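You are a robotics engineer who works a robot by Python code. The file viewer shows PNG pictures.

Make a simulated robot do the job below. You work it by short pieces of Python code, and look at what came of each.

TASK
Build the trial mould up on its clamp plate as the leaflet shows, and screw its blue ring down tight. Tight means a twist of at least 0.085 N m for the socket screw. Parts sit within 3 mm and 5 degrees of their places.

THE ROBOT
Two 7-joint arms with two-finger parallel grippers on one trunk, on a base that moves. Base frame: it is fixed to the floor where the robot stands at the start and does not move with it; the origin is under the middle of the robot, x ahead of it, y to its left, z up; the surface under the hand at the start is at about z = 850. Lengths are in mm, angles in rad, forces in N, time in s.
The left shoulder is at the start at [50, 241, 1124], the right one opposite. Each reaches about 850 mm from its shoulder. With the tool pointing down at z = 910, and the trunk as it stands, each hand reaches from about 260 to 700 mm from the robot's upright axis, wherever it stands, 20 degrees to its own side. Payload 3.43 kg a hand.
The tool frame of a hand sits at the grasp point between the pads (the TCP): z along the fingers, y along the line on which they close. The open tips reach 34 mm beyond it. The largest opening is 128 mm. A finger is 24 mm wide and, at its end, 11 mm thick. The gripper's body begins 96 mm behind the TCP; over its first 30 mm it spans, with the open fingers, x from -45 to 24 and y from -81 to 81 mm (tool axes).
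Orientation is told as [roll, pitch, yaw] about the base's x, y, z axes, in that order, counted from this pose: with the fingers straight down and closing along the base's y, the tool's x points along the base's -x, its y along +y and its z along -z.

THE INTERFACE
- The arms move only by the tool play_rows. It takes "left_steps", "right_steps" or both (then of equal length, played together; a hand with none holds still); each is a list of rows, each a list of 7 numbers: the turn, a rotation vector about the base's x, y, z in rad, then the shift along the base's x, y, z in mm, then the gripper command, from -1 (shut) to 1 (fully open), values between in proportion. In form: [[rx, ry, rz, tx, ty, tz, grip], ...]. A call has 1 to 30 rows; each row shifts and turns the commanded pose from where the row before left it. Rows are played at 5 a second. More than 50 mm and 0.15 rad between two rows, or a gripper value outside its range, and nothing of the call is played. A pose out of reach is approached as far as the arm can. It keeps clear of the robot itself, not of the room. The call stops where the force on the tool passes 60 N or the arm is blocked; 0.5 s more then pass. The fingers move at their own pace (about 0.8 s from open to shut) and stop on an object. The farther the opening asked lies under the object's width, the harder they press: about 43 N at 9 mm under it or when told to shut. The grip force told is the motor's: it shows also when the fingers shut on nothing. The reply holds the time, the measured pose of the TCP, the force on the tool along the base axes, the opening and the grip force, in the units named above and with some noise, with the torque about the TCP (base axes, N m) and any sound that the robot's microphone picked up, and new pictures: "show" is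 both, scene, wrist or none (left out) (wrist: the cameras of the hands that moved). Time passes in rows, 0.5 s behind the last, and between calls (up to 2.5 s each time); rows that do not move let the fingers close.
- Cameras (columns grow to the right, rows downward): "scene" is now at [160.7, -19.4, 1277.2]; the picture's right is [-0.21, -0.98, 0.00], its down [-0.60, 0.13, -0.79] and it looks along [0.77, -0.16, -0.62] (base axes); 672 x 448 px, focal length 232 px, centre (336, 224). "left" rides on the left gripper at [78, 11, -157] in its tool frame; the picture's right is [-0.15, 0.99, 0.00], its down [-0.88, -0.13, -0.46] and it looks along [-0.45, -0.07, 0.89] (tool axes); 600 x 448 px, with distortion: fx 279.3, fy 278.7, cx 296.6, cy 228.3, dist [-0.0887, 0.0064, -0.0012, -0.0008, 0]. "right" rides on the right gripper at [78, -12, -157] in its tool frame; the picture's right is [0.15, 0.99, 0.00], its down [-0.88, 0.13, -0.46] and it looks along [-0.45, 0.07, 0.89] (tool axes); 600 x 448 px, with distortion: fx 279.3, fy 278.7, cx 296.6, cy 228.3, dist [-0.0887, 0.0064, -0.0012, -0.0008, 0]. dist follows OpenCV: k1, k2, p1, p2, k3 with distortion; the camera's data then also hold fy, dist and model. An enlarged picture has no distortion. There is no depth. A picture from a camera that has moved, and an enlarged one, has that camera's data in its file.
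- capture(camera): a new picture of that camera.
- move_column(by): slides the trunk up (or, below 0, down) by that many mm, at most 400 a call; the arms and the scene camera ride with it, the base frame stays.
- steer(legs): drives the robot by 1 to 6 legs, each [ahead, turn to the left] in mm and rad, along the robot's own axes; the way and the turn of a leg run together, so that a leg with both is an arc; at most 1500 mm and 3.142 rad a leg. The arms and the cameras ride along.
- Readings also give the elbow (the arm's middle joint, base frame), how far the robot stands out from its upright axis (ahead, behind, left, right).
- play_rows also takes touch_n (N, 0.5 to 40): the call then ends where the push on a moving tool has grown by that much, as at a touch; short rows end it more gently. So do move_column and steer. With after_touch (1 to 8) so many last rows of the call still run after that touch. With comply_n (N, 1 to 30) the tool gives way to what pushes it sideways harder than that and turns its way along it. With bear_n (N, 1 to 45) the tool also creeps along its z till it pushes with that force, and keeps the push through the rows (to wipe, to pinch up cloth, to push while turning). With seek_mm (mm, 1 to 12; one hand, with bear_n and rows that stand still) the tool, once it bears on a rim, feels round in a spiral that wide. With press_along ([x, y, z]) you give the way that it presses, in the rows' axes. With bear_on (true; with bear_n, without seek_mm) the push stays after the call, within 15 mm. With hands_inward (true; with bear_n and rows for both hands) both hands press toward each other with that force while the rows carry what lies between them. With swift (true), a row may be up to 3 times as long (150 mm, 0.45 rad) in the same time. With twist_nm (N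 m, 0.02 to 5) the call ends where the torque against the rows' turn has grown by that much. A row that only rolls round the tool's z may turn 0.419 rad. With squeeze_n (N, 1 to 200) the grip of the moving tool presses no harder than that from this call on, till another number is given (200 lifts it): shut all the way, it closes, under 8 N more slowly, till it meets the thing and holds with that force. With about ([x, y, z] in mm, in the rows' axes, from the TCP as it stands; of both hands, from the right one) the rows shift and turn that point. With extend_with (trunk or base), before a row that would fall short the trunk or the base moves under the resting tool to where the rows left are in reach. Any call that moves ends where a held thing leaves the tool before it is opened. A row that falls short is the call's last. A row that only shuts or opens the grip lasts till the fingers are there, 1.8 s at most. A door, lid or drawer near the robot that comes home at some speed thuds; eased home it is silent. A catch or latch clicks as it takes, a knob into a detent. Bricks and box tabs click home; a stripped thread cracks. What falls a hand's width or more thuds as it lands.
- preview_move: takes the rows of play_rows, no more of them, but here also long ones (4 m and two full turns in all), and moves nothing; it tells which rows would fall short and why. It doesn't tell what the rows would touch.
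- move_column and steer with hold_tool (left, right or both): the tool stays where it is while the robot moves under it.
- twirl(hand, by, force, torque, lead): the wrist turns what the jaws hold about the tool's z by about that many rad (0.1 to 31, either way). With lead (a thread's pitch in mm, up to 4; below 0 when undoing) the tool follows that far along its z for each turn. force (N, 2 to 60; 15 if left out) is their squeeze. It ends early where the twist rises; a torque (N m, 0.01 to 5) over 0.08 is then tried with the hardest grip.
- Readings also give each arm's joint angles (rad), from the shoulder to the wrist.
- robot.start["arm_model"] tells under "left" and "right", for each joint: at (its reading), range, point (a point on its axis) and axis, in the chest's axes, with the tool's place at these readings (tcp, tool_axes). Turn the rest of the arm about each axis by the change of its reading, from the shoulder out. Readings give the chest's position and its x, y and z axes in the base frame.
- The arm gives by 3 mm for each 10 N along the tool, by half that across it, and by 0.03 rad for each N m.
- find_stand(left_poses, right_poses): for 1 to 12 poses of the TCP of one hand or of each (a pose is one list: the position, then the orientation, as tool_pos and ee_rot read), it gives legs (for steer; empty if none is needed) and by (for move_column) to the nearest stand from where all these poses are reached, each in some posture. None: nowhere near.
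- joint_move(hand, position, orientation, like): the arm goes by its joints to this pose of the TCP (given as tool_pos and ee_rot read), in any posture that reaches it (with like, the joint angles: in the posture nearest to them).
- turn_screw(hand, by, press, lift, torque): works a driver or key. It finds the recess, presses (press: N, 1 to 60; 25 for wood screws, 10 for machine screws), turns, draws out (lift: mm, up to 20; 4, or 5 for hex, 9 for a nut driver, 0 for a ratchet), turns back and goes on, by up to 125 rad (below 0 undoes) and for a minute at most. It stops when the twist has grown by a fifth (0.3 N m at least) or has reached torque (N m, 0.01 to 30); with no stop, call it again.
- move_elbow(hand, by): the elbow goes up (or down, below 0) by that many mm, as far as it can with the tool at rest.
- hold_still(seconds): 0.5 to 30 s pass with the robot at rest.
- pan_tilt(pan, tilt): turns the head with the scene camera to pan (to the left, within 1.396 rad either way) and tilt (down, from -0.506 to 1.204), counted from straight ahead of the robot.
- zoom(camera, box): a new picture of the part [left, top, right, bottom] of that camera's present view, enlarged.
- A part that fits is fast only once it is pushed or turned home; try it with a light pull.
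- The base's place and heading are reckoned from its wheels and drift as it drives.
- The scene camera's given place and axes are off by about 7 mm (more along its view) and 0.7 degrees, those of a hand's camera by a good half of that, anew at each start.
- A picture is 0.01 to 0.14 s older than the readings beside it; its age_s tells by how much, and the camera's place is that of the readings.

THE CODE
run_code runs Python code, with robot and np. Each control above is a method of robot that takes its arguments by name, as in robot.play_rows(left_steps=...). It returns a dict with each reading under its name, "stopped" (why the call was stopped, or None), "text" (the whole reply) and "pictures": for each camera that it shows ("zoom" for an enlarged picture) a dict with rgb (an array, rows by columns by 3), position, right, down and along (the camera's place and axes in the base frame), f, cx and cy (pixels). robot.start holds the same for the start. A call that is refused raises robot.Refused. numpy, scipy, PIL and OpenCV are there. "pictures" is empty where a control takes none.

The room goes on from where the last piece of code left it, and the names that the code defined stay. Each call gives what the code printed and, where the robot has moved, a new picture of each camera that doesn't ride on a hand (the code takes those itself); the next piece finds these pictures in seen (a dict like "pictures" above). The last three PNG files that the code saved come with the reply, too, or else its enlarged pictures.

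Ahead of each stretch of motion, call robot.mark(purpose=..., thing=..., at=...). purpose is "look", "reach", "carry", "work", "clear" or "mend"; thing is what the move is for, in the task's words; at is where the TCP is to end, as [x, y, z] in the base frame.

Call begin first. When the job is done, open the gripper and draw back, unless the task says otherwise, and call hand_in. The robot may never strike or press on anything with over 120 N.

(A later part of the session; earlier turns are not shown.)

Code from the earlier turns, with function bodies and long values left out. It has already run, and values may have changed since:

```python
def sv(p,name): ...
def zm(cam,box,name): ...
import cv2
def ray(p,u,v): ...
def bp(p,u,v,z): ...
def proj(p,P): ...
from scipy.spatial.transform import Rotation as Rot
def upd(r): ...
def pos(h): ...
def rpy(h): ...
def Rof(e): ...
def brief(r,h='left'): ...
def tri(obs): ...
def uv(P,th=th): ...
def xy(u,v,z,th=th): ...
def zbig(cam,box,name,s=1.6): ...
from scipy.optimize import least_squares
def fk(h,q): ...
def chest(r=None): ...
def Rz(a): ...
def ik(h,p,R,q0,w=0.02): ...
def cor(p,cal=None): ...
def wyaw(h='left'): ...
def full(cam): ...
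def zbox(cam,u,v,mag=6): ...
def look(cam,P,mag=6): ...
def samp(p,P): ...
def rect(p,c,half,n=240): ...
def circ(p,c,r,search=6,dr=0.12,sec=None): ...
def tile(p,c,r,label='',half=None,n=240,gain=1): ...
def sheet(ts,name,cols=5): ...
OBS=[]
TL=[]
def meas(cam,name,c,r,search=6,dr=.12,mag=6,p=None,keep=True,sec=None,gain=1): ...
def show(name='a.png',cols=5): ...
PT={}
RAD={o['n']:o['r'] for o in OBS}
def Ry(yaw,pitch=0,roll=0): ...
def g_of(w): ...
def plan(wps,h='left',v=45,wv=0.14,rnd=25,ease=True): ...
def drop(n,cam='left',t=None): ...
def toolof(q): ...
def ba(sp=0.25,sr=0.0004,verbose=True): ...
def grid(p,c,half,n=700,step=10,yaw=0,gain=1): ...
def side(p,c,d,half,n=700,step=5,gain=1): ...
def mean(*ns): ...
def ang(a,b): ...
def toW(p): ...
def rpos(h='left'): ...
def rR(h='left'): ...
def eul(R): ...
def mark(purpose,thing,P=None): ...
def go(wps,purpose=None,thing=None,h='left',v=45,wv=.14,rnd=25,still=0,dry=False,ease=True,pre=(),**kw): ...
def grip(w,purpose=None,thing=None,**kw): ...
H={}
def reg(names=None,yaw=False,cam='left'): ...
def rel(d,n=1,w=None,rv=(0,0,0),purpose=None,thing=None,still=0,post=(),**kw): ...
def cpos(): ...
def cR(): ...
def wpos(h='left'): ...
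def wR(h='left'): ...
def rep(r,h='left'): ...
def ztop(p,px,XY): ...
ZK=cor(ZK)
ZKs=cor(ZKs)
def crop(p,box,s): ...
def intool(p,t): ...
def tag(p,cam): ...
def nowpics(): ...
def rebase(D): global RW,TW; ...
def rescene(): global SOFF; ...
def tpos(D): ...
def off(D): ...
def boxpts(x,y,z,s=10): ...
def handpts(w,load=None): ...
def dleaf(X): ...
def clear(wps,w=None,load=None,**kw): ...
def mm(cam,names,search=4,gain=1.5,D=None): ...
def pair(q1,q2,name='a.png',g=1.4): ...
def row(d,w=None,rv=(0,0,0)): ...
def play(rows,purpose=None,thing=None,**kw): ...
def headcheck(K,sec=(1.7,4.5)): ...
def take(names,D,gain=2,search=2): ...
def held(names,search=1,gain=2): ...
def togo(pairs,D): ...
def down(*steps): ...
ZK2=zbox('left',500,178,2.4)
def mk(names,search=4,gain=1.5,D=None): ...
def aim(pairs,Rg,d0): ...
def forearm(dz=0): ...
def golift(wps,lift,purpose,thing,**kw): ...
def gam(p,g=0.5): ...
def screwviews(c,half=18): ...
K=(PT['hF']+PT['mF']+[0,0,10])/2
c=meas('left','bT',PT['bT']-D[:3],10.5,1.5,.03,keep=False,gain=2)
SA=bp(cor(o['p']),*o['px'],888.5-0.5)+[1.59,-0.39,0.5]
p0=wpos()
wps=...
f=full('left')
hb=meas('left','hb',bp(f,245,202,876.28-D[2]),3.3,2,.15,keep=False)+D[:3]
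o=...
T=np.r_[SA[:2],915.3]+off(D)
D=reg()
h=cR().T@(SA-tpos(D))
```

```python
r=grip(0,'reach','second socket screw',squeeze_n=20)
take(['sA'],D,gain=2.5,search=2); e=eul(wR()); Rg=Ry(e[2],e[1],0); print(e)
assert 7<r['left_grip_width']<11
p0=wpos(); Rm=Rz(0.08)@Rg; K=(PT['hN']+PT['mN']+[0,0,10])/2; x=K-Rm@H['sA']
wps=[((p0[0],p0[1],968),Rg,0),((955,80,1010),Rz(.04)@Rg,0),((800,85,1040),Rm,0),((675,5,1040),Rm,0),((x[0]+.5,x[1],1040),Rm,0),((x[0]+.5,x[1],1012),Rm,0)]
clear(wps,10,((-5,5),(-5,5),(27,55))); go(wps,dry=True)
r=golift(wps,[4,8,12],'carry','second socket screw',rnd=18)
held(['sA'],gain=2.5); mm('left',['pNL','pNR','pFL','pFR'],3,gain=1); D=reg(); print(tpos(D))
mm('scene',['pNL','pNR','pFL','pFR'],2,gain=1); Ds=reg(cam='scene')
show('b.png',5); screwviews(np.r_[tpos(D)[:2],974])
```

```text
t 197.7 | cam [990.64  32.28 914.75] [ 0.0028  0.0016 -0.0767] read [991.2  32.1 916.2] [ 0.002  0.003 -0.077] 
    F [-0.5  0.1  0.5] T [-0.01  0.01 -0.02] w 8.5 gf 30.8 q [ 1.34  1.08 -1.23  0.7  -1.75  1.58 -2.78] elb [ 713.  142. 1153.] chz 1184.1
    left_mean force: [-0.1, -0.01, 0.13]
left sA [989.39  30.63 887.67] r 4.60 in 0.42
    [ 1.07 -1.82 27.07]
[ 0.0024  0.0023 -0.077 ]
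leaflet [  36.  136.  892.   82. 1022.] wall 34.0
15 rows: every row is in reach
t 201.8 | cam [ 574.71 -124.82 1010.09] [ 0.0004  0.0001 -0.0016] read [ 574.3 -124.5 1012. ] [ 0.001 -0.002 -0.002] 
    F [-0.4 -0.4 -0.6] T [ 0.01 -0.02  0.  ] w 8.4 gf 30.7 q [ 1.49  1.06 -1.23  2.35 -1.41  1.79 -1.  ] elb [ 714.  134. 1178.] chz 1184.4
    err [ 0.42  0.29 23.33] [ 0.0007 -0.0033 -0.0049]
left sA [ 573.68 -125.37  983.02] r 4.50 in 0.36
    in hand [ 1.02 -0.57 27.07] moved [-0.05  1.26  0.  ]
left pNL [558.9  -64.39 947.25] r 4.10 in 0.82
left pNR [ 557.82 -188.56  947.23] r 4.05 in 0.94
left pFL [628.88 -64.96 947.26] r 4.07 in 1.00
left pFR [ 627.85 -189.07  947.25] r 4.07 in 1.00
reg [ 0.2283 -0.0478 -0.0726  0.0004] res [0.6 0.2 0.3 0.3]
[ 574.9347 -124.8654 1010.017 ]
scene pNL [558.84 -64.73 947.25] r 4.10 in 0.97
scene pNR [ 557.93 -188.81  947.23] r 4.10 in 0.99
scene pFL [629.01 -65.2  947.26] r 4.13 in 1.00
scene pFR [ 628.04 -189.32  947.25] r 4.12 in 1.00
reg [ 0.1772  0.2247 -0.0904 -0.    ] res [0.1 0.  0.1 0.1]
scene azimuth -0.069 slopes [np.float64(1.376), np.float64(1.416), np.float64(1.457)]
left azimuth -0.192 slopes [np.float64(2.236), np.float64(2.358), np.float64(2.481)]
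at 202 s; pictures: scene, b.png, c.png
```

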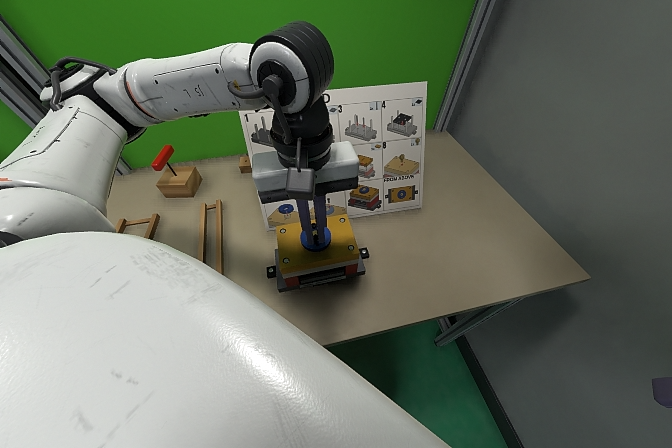

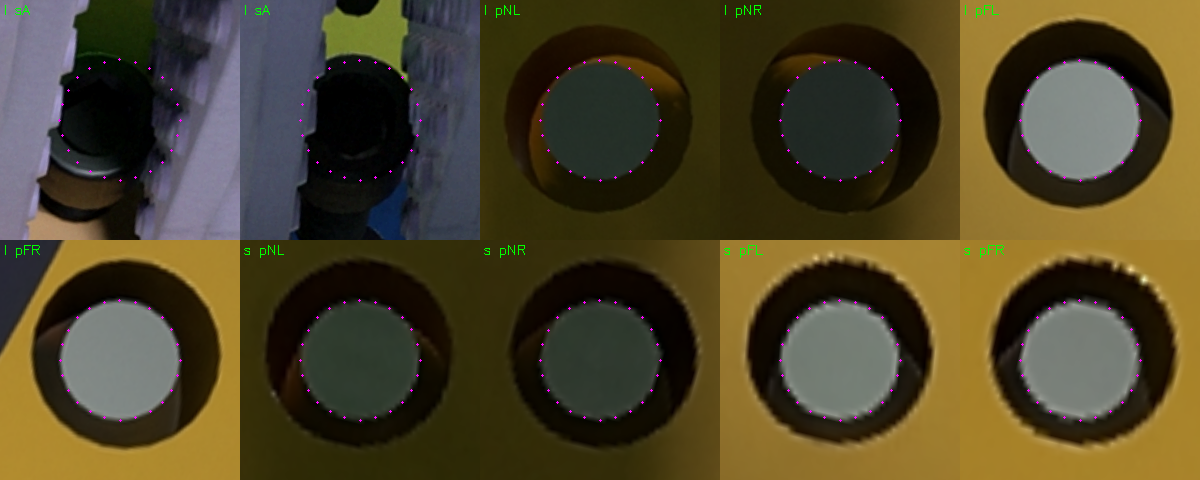

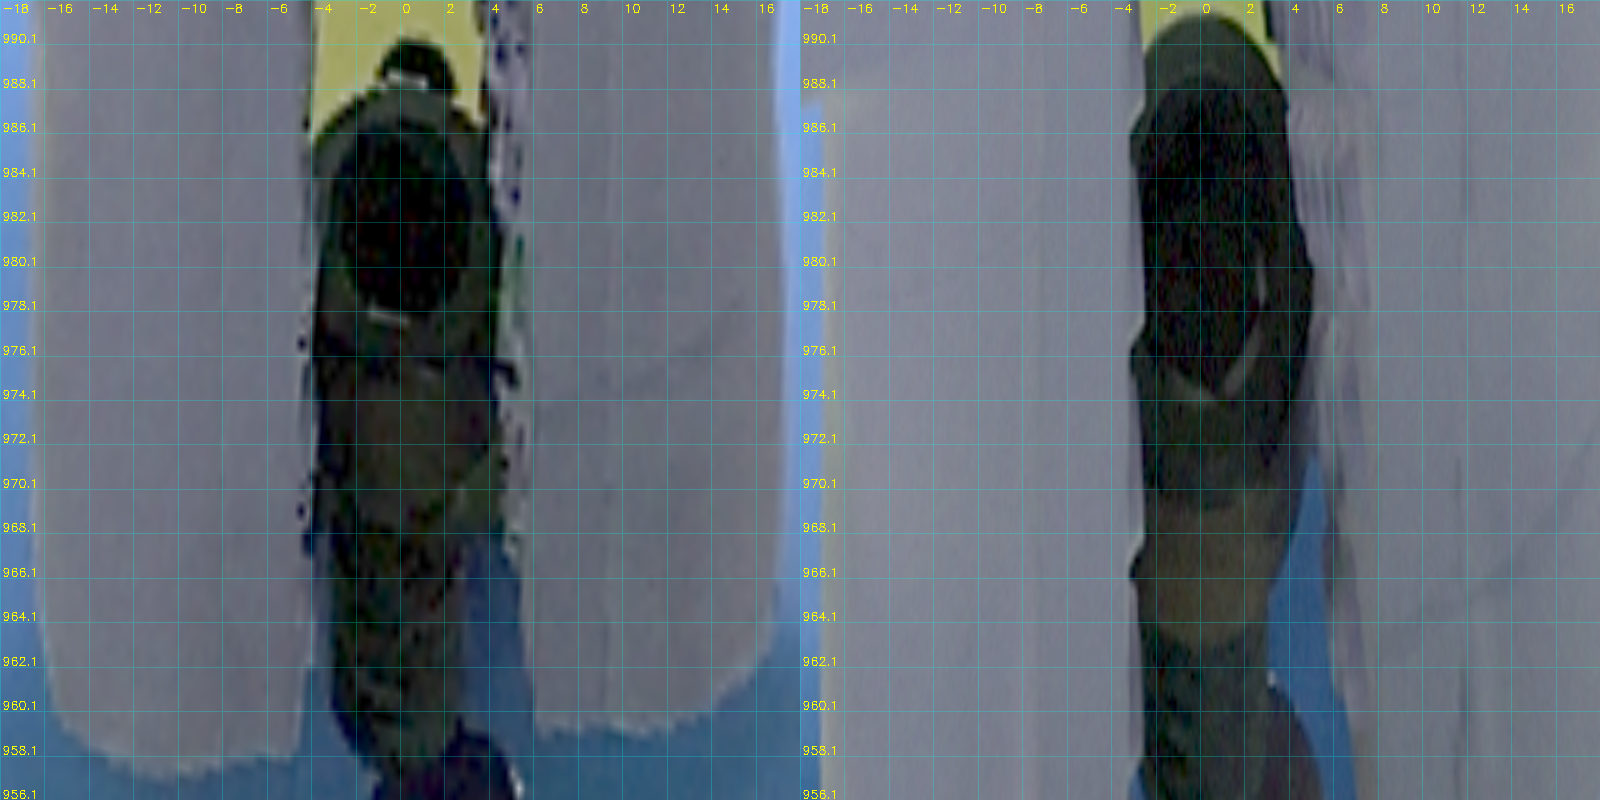

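```python
H['tip']=cR().T@np.array([-1.2,0.25,963.2-tpos(D)[2]]); print(H['tip'])
dd=K-(tpos(D)+cR()@H['tip']); print(dd)
r=rel([dd[0],dd[1],dd[2]+1.6],2,purpose='carry',thing='second socket screw')
mm('left',['pNL','pNR','pFL','pFR'],3,gain=1); D=reg(); TL.clear(); dd=K-(tpos(D)+cR()@H['tip']); print(tpos(D),dd)
screwviews(K+[0,0,8])
```

```text
[ 1.1967  0.2306 46.8172]
[-1.3373 -2.1364 -5.0068]
t 202.3 | cam [ 573.58 -126.35 1007.93] [-0.0017 -0.0001  0.0001] read [ 573.4 -125.5 1008.6] [-0.001 -0.002 -0.002] 
    F [ 0.5 -0.1  0.7] T [-0.01  0.01  0.02] w 8.4 gf 30.6 q [ 1.49  1.05 -1.24  2.35 -1.42  1.78 -1.  ] elb [ 712.  132. 1178.] chz 1184.4
left pNL [559.17 -63.89 947.25] r 4.08 in 0.82
left pNR [ 558.33 -188.14  947.23] r 4.05 in 0.93
left pFL [629.29 -64.32 947.26] r 4.08 in 1.00
left pFR [ 628.51 -188.58  947.25] r 4.08 in 1.00
reg [-0.1171 -0.5631 -0.3053 -0.0005] res [0.  0.3 0.4 0.2]
[ 573.4612 -126.9119 1007.6246] [ 0.1265  0.0082 -2.6137]
scene azimuth -0.077 slopes [np.float64(1.421), np.float64(1.462), np.float64(1.503)]
left azimuth -0.195 slopes [np.float64(2.333), np.float64(2.457), np.float64(2.581)]
at 202 s; pictures: scene, c.png
```

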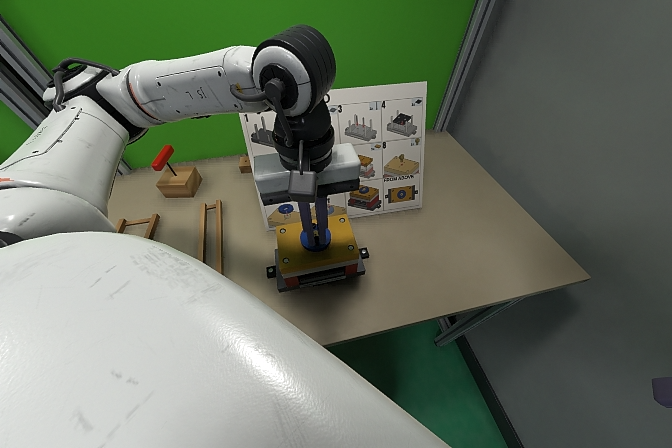

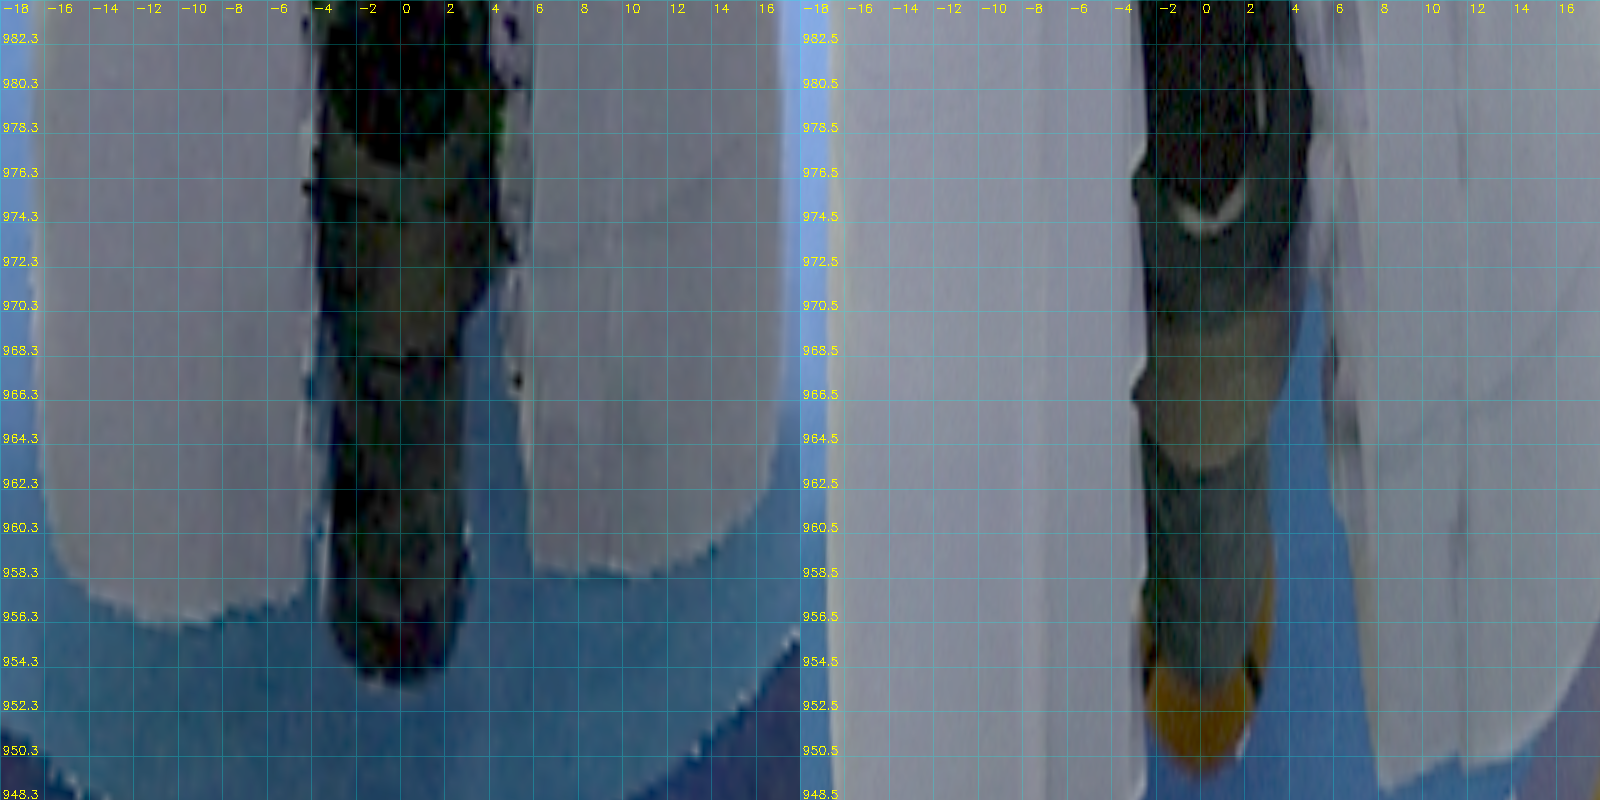

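```python
r=play(down(1.2,1.2,1.2,1.5,1.6,1.6,1.3),'carry','second socket screw',touch_n=2.5)
mm('left',['pNL','pNR','pFL','pFR'],3,gain=1); D=reg(); TL.clear(); dd=K-(tpos(D)+cR()@H['tip']); print(tpos(D),dd)
screwviews(K+[0,0,6])
```

```text
t 204.1 | cam [ 572.62 -126.32  998.32] [-0.0005 -0.0002 -0.001 ] read [ 572.4 -126.1  998.6] [-0.001 -0.001 -0.002] 
    F [ 0.2 -0.6 -0.9] T [ 0.03 -0.02 -0.02] w 8.4 gf 30.7 q [ 1.51  1.05 -1.28  2.35 -1.43  1.76 -1.  ] elb [ 714.  133. 1178.] chz 1182.6
left pNL [558.63 -62.88 947.25] r 4.07 in 0.85
left pNR [ 557.77 -187.17  947.23] r 4.05 in 0.96
left pFL [628.82 -63.38 947.26] r 4.08 in 1.00
left pFR [ 627.91 -187.59  947.25] r 4.07 in 0.90
reg [ 0.428  -1.5446 -0.2977 -0.0002] res [0.2 0.2 0.2 0.1]
[ 573.0528 -127.86    998.0219] [0.5327 0.9005 6.9888]
scene azimuth -0.077 slopes [np.float64(1.417), np.float64(1.458), np.float64(1.499)]
left azimuth -0.181 slopes [np.float64(2.233), np.float64(2.357), np.float64(2.481)]
at 204 s; pictures: scene, c.png
```

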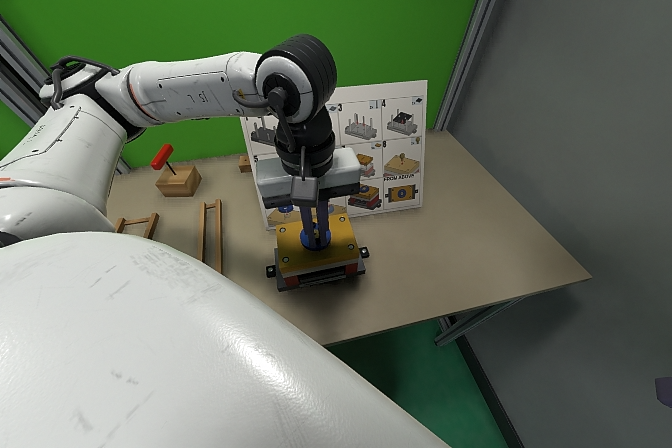

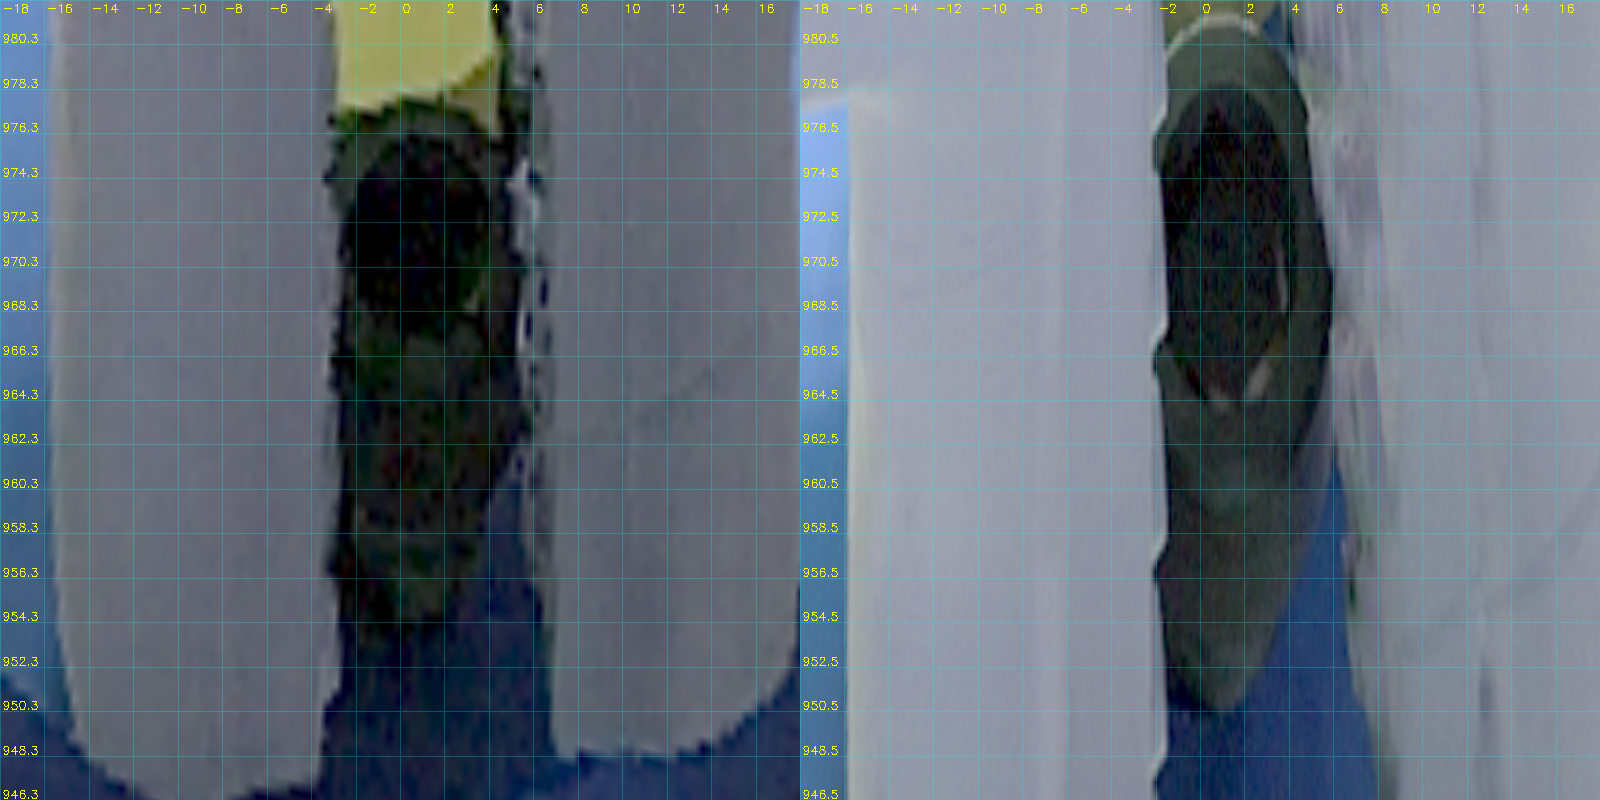

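```python
r=grip(22,'clear','second socket screw')
mm('left',['pNL','pNR','pFL','pFR'],3,gain=1); D=reg(); TL.clear()
screwviews(K+[0,0,6]); pair(look('left',PT['bT']),look('scene',PT['bT']),g=1.5)
KH=np.array([937.1,218.8,899.4]); yk=-0.199
def wire(p,c,yaw,sz):
    p=cor(p); im=np.ascontiguousarray(p['rgb'].copy())
    V=np.array([[a,b,k] for a in(-1,1) for b in(-1,1) for k in(-1,1)])*np.array(sz)/2@Rz(yaw).T+c; px=proj(p,V)
    for i in range(8):
        for j in range(i):
            if bin(i^j).count('1')==1: cv2.line(im,tuple(int(k) for k in px[i]),tuple(int(k) for k in px[j]),(0,255,255),1)
    a=proj(p,[KH,c]); cv2.line(im,tuple(int(k) for k in a[0]),tuple(int(k) for k in a[1]),(255,255,0),1)
    return im[:440,:600]
c=np.r_[KH[:2],959]
sheet([wire(p,c,yk,(96,22,22)) for p in (ZK,ZKs,ZK2)],'b.png')
```

```text
t 204.9 | cam [ 572.49 -126.26  998.32] [-0.0005 -0.0001 -0.0011] read [ 572.4 -126.   998.5] [-0.001 -0.001 -0.002] 
    F [-1.5  0.6 -0.1] T [-0.01 -0.   -0.01] w 22.3 gf 0.1 q [ 1.51  1.05 -1.28  2.35 -1.43  1.76 -1.  ] elb [ 714.  133. 1178.] chz 1182.6
    left_mean force: [-0.06, 0.14, -0.23]
left pNL [558.56 -62.85 947.25] r 4.07 in 0.85
left pNR [ 557.69 -187.17  947.23] r 4.05 in 0.94
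left pFL [628.76 -63.35 947.26] r 4.08 in 1.00
left pFR [ 625.15 -191.51  947.25] r 3.69 in 0.36
reg [ 0.7269 -1.4591 -0.4826  0.001 ] res [ 0.5  1.9  0.9 24.2]
scene azimuth -0.077 slopes [np.float64(1.417), np.float64(1.458), np.float64(1.499)]
left azimuth -0.183 slopes [np.float64(2.237), np.float64(2.361), np.float64(2.485)]
at 205 s; pictures: scene, c.png, a.png, b.png
```

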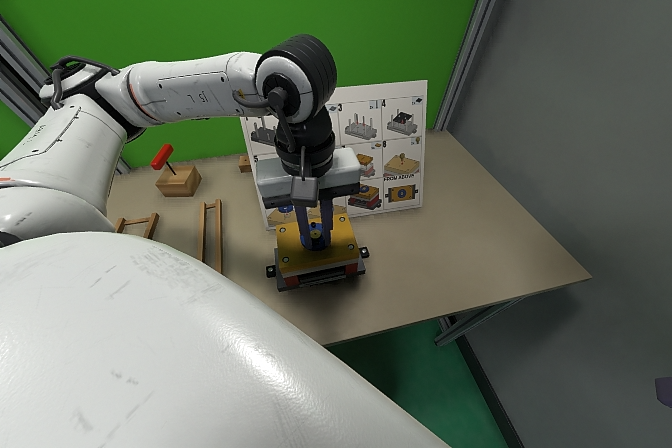

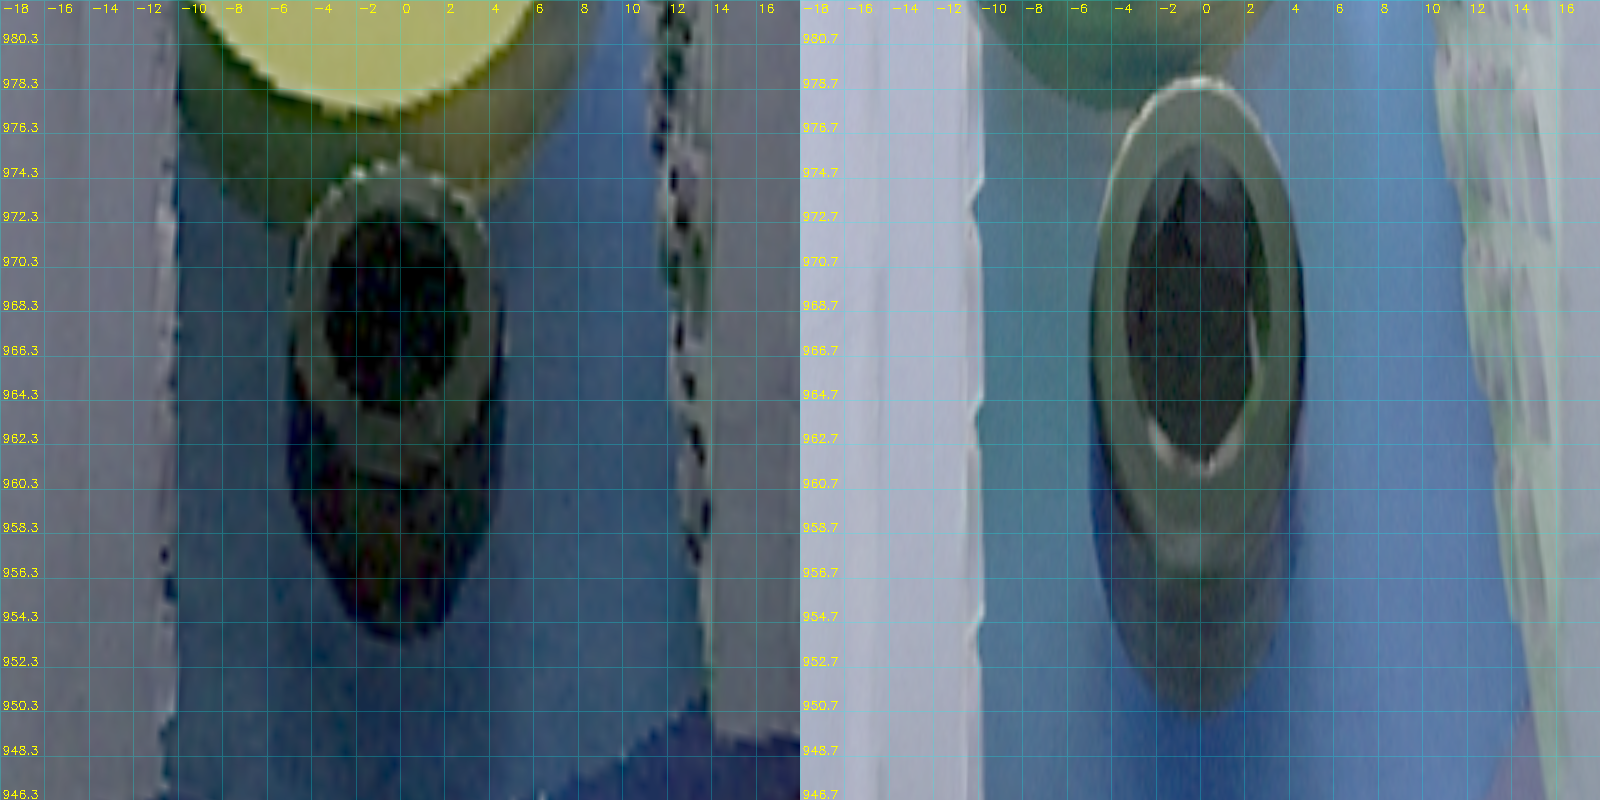

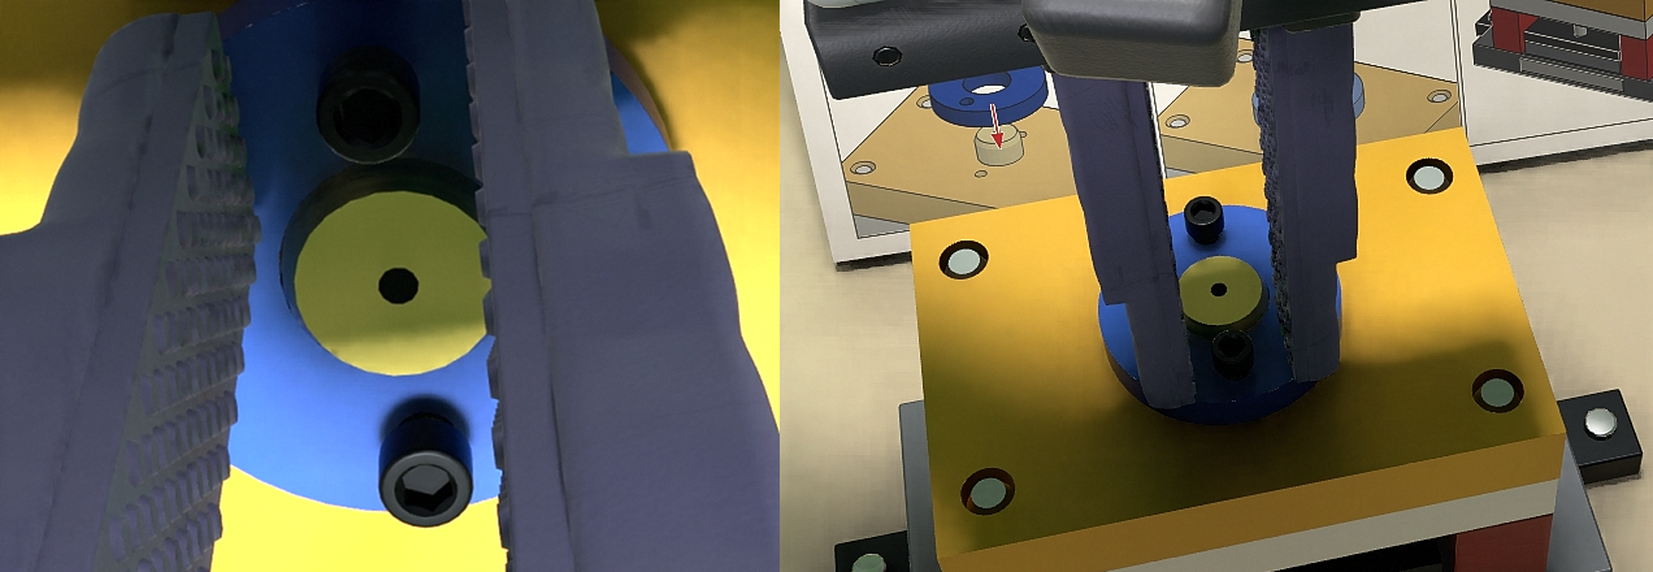

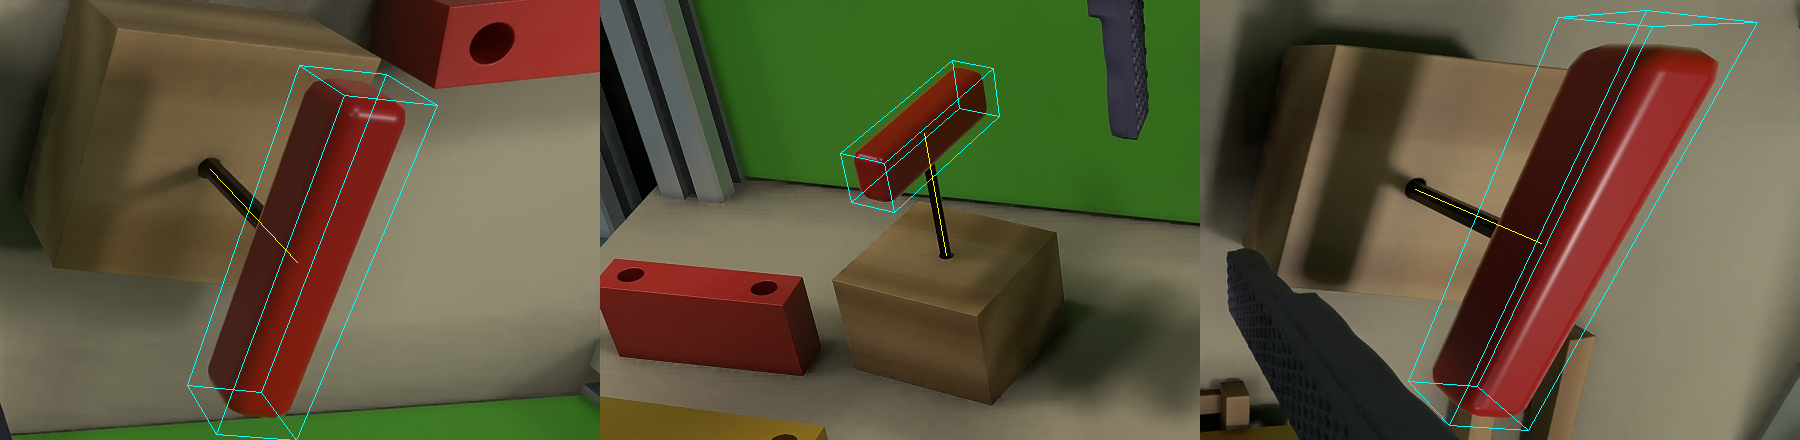

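```python
drop('pFR'); D=reg()
for n,m in (('tN','mN'),('tF','mF')): RAD[n]=3.2; PT[n]=meas('left',n,np.r_[PT[m][:2],968.2]-D[:3],3.2,1,.06,keep=False,gain=3)+D[:3]; print(PT[n])
p0=wpos()
wps=[((p0[0],p0[1],1035),None,22),((660,90,1048),1.2,40),((810,200,1040),2.3,44),((KH[0],KH[1],1030),np.pi+yk,44),((KH[0],KH[1],1012),np.pi+yk,44)]
clear(wps+[((KH[0],KH[1],960),np.pi+yk,44)]); go(wps+[((KH[0],KH[1],960),np.pi+yk,44)],dry=True)
r=go(wps,'reach','hex key',wv=.145,rnd=15,squeeze_n=200)
show('b.png'); sv(full('left'),'a.png')
c=np.r_[KH[:2],970]; qh=look('left',c,2.2); qb=look('left',KH,2.5)
sheet([grid(qh,c,60,n=800,yaw=yk,step=5),grid(qb,KH,60,n=800,yaw=yk,step=5)],'c.png')
```

```text
reg [ 0.5195 -1.552  -0.3564 -0.0002] res [0.2 0.2 0.2]
left tN [ 572.09 -125.18  968.56] r 3.09 in 0.79
[ 572.6144 -126.7332  968.2   ]
left tF [ 613.8  -125.52  968.56] r 3.25 in 1.00
[ 614.3237 -127.0726  968.2   ]
leaflet [ 121.  365.  641.   44. 1045.] wall 41.0
25 rows: every row is in reach
t 210.0 | cam [ 939.61  218.63 1011.22] [-0.0045 -0.0035  2.9493] read [ 938.6  218.7 1010.6] [-0.003 -0.003  2.951] 
    F [-0.4  0.   0.6] T [ 0.01 -0.01 -0.01] w 44.4 gf 0.0 q [ 1.12  1.58 -0.88  1.02 -1.7   1.78  0.08] elb [ 651.  278. 1193.] chz 1184.7
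    err [ 1.88 -0.1  -1.18] [0.0043 0.0024 0.0074]
at 210 s; pictures: scene, b.png, a.png, c.png
```

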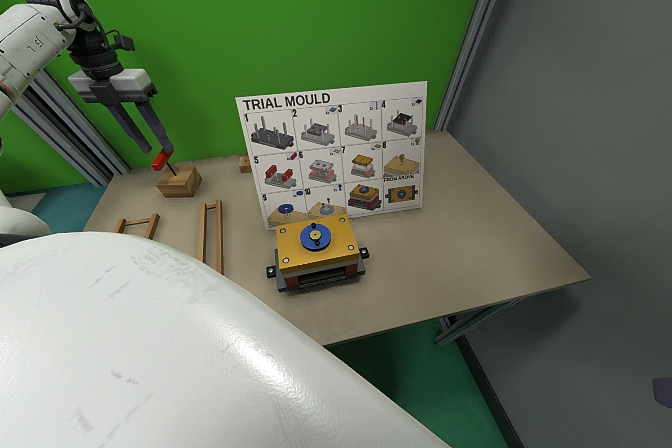

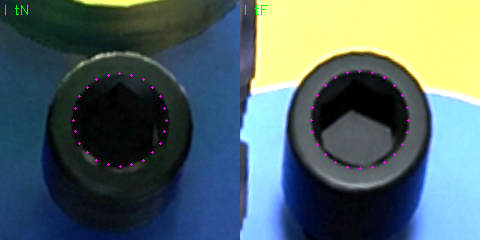

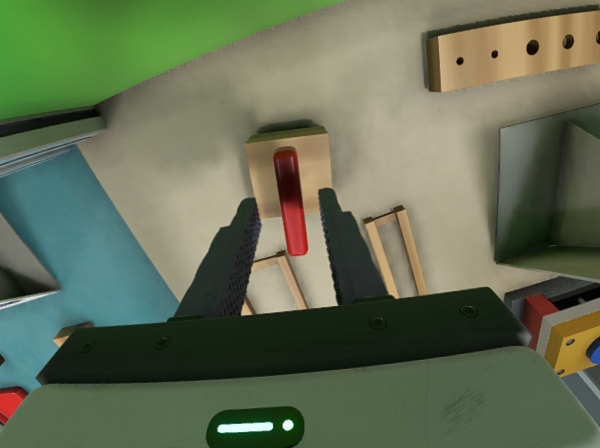

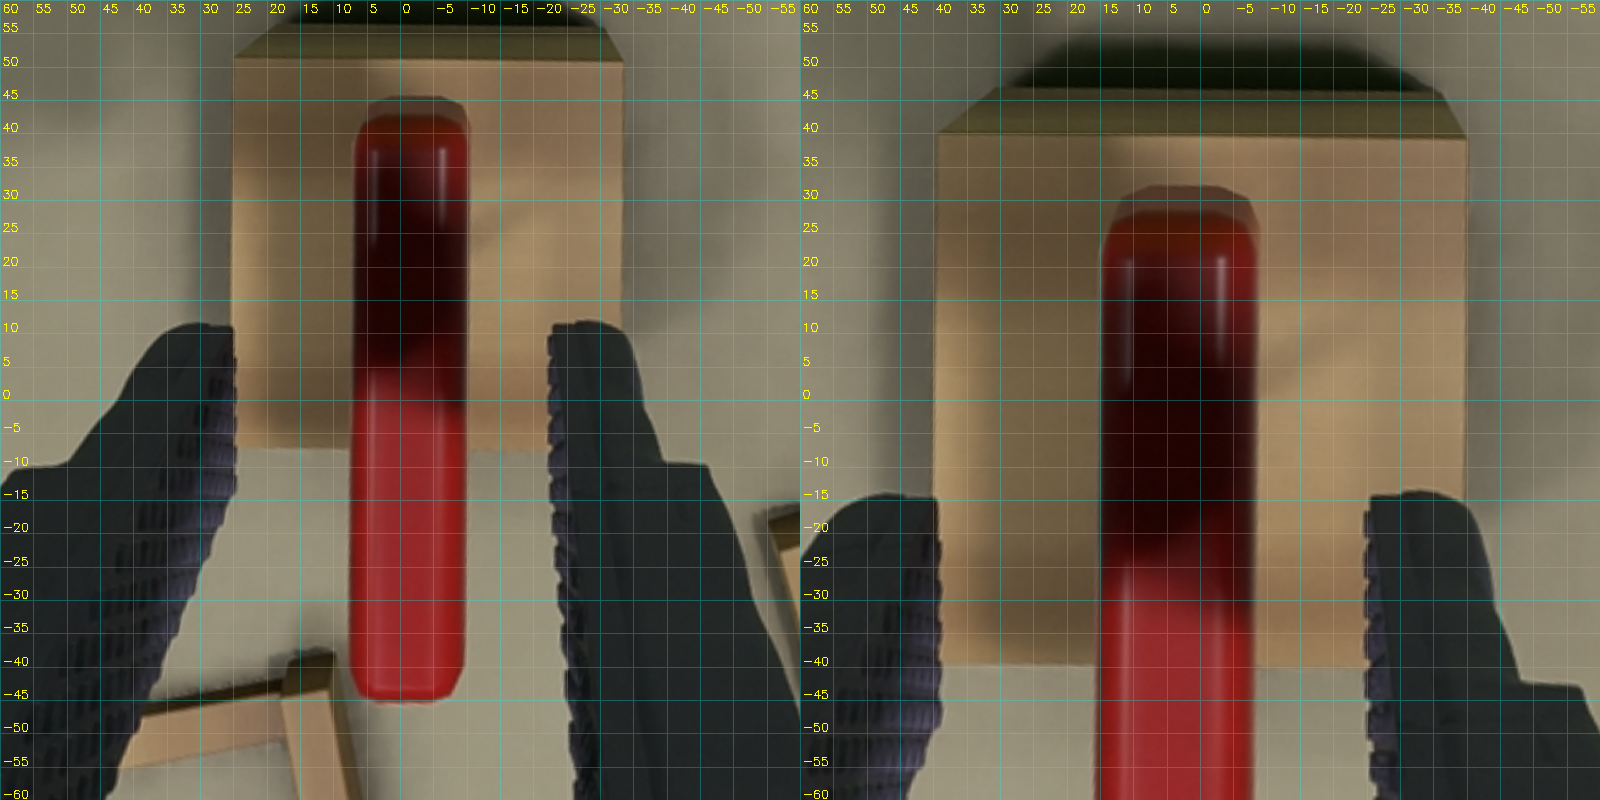

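```python
f=full('left')
PT['hb']=hb; RAD['hb']=3.7
mm('left',['pinAh','hb'],4,gain=1); D=reg(); TL.clear()
qs=look('scene',np.r_[KH[:2],935]); mm('scene',['pNL','pNR','pFL','pFR'],2,gain=1); Ds=reg(cam='scene'); TL.clear()
def shifted(p,d): q=cor(p); q['position']=q['position']+np.array(d); return q
def contour(p):
    im=p['rgb'].astype(float); m=((im[...,0]>2.0*im[...,1])&(im[...,0]>25)).astype(np.uint8)
    m=cv2.morphologyEx(m,cv2.MORPH_CLOSE,np.ones((5,5),np.uint8))
    cs=cv2.findContours(m,cv2.RETR_EXTERNAL,cv2.CHAIN_APPROX_NONE)[0]; c0=tuple(float(k) for k in proj(p,np.r_[KH[:2],960])[0])
    c=max(cs,key=lambda c:cv2.pointPolygonTest(c,c0,True)); return c[:,0,:]+.5
VW=[shifted(ZK,[0.6,-0.3,0]),shifted(ZK2,[0.8,0.3,0]),cor(ZKs)]
CT=[contour(p)[::4] for p in VW]
sg=np.array([[a,b,k] for a in(-1,1) for b in(-1,1) for k in(-1,1)])
def sil(p,x):
    R=Rz(x[3])@Rot.from_euler('yx',x[4:6]).as_matrix(); V=(sg*(x[6:9]/2-x[9]))@R.T+x[:3]; pts=[]
    for v in V:
        d=v-p['position']; d/=np.linalg.norm(d); a=np.cross(d,[0,1,.3]); a/=np.linalg.norm(a); b=np.cross(d,a); t=np.linspace(0,2*np.pi,32,endpoint=False)
        pts.append(v+x[9]*(np.outer(np.cos(t),a)+np.outer(np.sin(t),b)))
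    return proj(p,np.vstack(pts))
from scipy.spatial import ConvexHull
def res(x):
    out=[]
    for p,c in zip(VW,CT):
        E=ConvexHull(sil(p,x)).equations; out.append((c@E[:,:2].T+E[:,2]).max(1)*np.linalg.norm(p['position']-x[:3])/p['f'])
    return np.concatenate(out)
s=least_squares(res,np.r_[KH[:2],959,yk,0,0,90,18,22,4],loss='cauchy',f_scale=.25,diff_step=1e-5,x_scale=[1,1,1,.02,.02,.02,1,1,1,1]); print(s.x,np.median(np.abs(s.fun))); KX=s.x
ts=[]
for p in VW+[shifted(qs,Ds[:3]),shifted(qh,D[:3])]:
    im=np.ascontiguousarray(p['rgb'].copy()); px=sil(p,KX); px=px[ConvexHull(px).vertices]
    cv2.polylines(im,[np.round((px-.5)*16).astype(np.int32)],True,(0,255,255),1,cv2.LINE_AA,4)
    R=Rz(KX[3])@Rot.from_euler('yx',KX[4:6]).as_matrix(); a=proj(p,[KX[:3],KX[:3]-R[:,2]*60])
    cv2.polylines(im,[np.round((a-.5)*16).astype(np.int32)],False,(255,255,0),1,cv2.LINE_AA,4); ts.append(im[:440,:596])
sheet(ts,'a.png',3)
```

```text
left pinAh [979.64 -82.73 876.27] r 6.85 in 1.00
left hb [986.8   -2.87 876.28] r 3.65 in 1.00
reg [ 1.5868  0.6869 -0.1871  0.0004] res [0.4 0.3]
scene pNL [559.01 -64.59 947.25] r 4.13 in 1.00
scene pNR [ 558.09 -188.65  947.23] r 4.12 in 1.00
scene pFL [629.17 -65.05 947.26] r 4.13 in 0.97
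scene pFR [ 628.19 -189.12  947.25] r 4.12 in 1.00
reg [ 0.018   0.0514 -0.0704 -0.    ] res [0.1 0.1 0.1 0. ]
[935.5545 217.913  959.7561  -0.2034  -0.017    0.034   88.6276  17.0202  21.2405   4.5548] 0.15202197892225927
at 210 s; pictures: a.png
```

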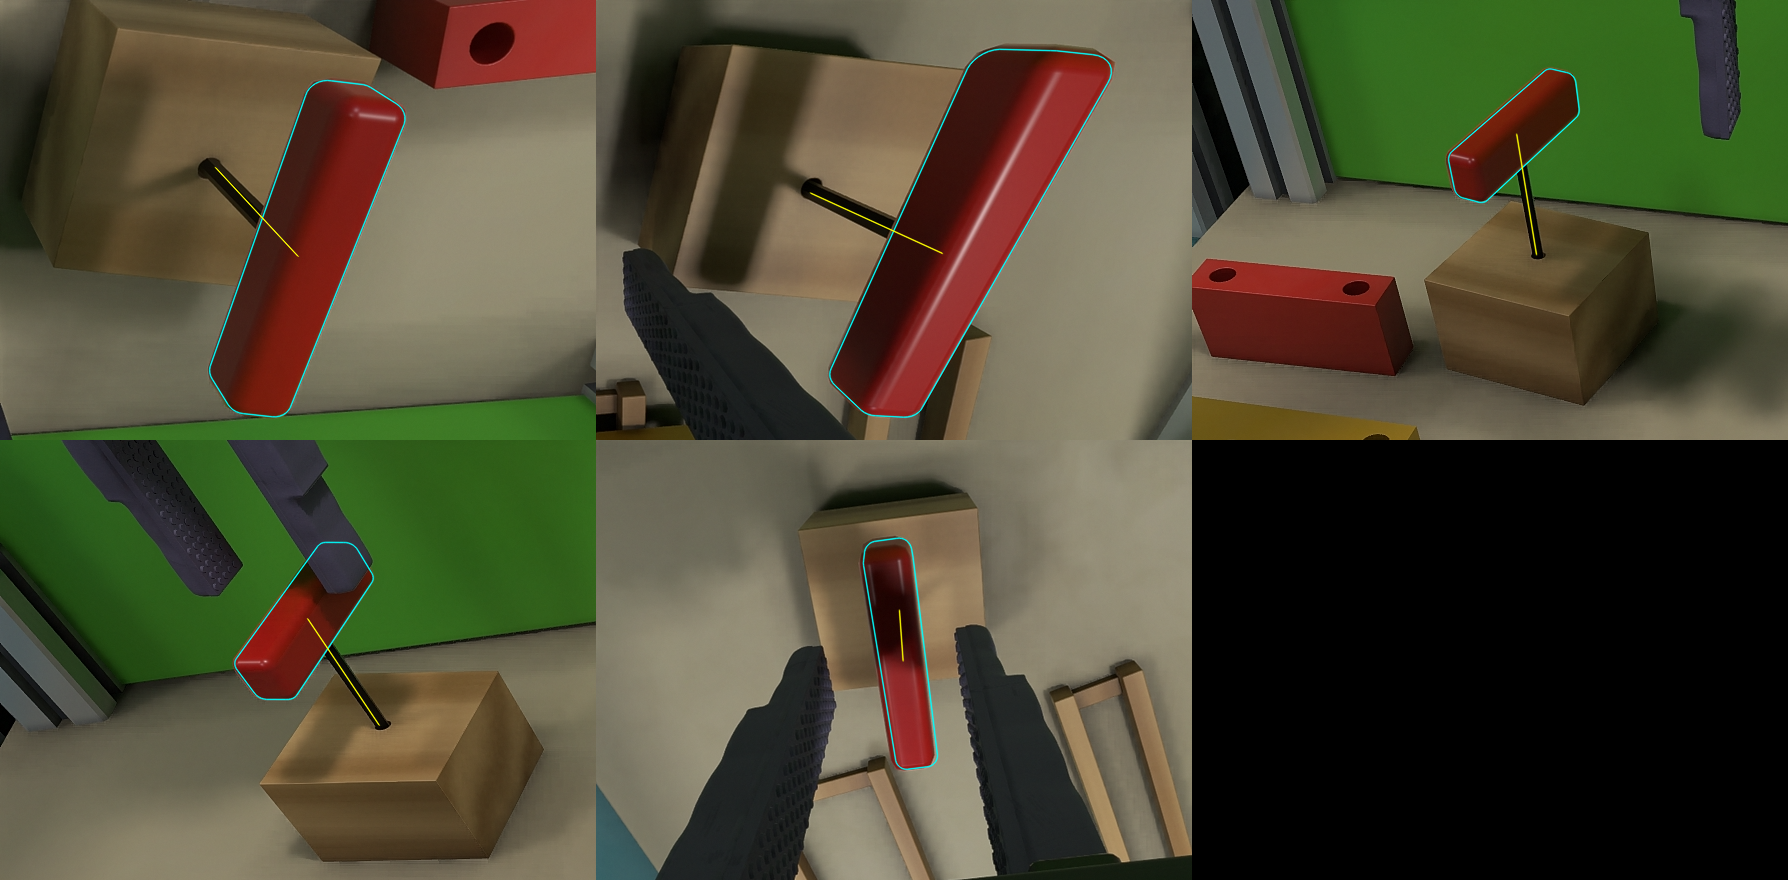

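```python
def shaft(p,c,zs,half=8):
    """lateral place of a dark upright shaft on the plane through c that faces the camera"""
    c=np.array(c,float); d=np.cross(c-p['position'],[0,0,1]); d/=np.linalg.norm(d); s=np.arange(-half,half,.05); out=[]
    for z in zs:
        I=np.mean([samp(p,np.r_[c[:2],z+k]+s[:,None]*d).sum(1) for k in (-.6,-.3,0,.3,.6)],0)**0.7; mid=np.percentile(I,10)
        l,r_=I[:30].mean(),I[-30:].mean(); a=np.argmax(I<(l+mid)/2); b=len(s)-1-np.argmax(I[::-1]<(r_+mid)/2); out.append((z,(s[a]+s[b])/2,s[b]-s[a]))
    return d,np.array(out)
A=[];B_=[]
for p,zs in ((VW[0],np.arange(906,932,3)),(VW[1],np.arange(906,936,3)),(VW[2],np.arange(905,940,3)),(shifted(qs,Ds[:3]),np.arange(905,938,3))):
    d,o=shaft(p,KH,zs); k=np.polyfit(o[:,0]-920,o[:,1],1); print(d[:2],k,o[:,1].round(2),o[:,2].round(1)); A.append(d[:2]); B_.append(k)
sol=np.linalg.lstsq(np.array(A),np.array(B_),rcond=None)[0]; print(sol, Rz(-yk)[:2,:2]@sol)
```

```text
[ 0.6629 -0.7487] [0.0072 0.17  ] [ 0.2   0.15  0.12  0.1   0.07  0.02  0.02 -0.03  0.72] [5.5 5.5 5.5 5.5 5.5 5.5 5.5 5.5 4. ]
[-0.8847  0.4661] [0.0138 0.1544] [-0.05 -0.03  0.05  0.1   0.15  0.2   0.2   0.25  0.27  0.32] [5.3 5.3 5.3 5.3 5.3 5.3 5.3 5.3 5.3 5.3]
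[ 0.4096 -0.9123] [-0.0036 -0.3217] [-0.25 -0.3  -0.28 -0.3  -0.3  -0.3  -0.33 -0.4  -0.45 -0.3  -0.35 -0.38] [4.8 4.8 4.8 4.9 5.  5.  4.9 4.8 5.  4.9 4.9 4.9]
[ 0.4736 -0.8807] [-0.0054  0.0341] [ 0.12  0.15  0.1   0.02  0.05 -0.03 -0.08  0.05 -0.    0.05 -0.08] [5.1 5.  5.1 4.9 5.  4.9 4.9 5.  5.1 5.2 4.9]
[[-0.0124  0.0217]
 [-0.005   0.1027]] [[-0.0111  0.0009]
 [-0.0074  0.1049]]
at 210 s; pictures: none, as the robot has not moved
```

```python
yk=-0.205; Rk=Ry(np.pi+yk,0.016,-0.005); HC=np.array([934.6,218.3,959.8])+D[:3]
r=go([(HC+off(D)+[0,0,1],Rk,36)],'reach','hex key',v=18)
def toolpic(p):
    c,R=toolof(p); q=dict(cor(p)); F=np.diag([-1,1,-1.])   # z up again: axes (-x, y, -z) of the tool
    q['position']=F@R.T@(q['position']-c)
    for k in ('right','down','along'): q[k]=F@R.T@q[k]
    return q
_cor=cor
def cor(p,cal=None): return p if p.get('raw') else _cor(p,cal)
def handle_view(name='a.png',z=9):
    q=toolpic(look('left',cpos()+[0,0,5],1.9)); q['raw']=True; print(q['position'])
    sheet([grid(q,np.array([0,0,z]),56,n=1120,step=4)[:,360:760].copy(),grid(q,np.array([0,0,z]),56,n=1120,step=4)[:,:400].copy()],name); return q
qq=handle_view()
```

```text
t 211.2 | cam [931.93 218.73 960.6 ] [-0.0061  0.0207  2.9319] read [931.1 217.9 961.1] [-0.004  0.021  2.932] 
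    F [ 0.4 -0.8  0.1] T [ 0.03 -0.01  0.01] w 36.5 gf 0.0 q [ 1.    1.66 -1.03  1.13 -1.52  1.54  0.11] elb [ 637.  291. 1201.] chz 1184.7
    err [-2.59 -0.16  0.53] [-0.001  -0.0048 -0.0047]
[-80.0478  15.5002 156.1422]
at 211 s; pictures: scene, a.png
```

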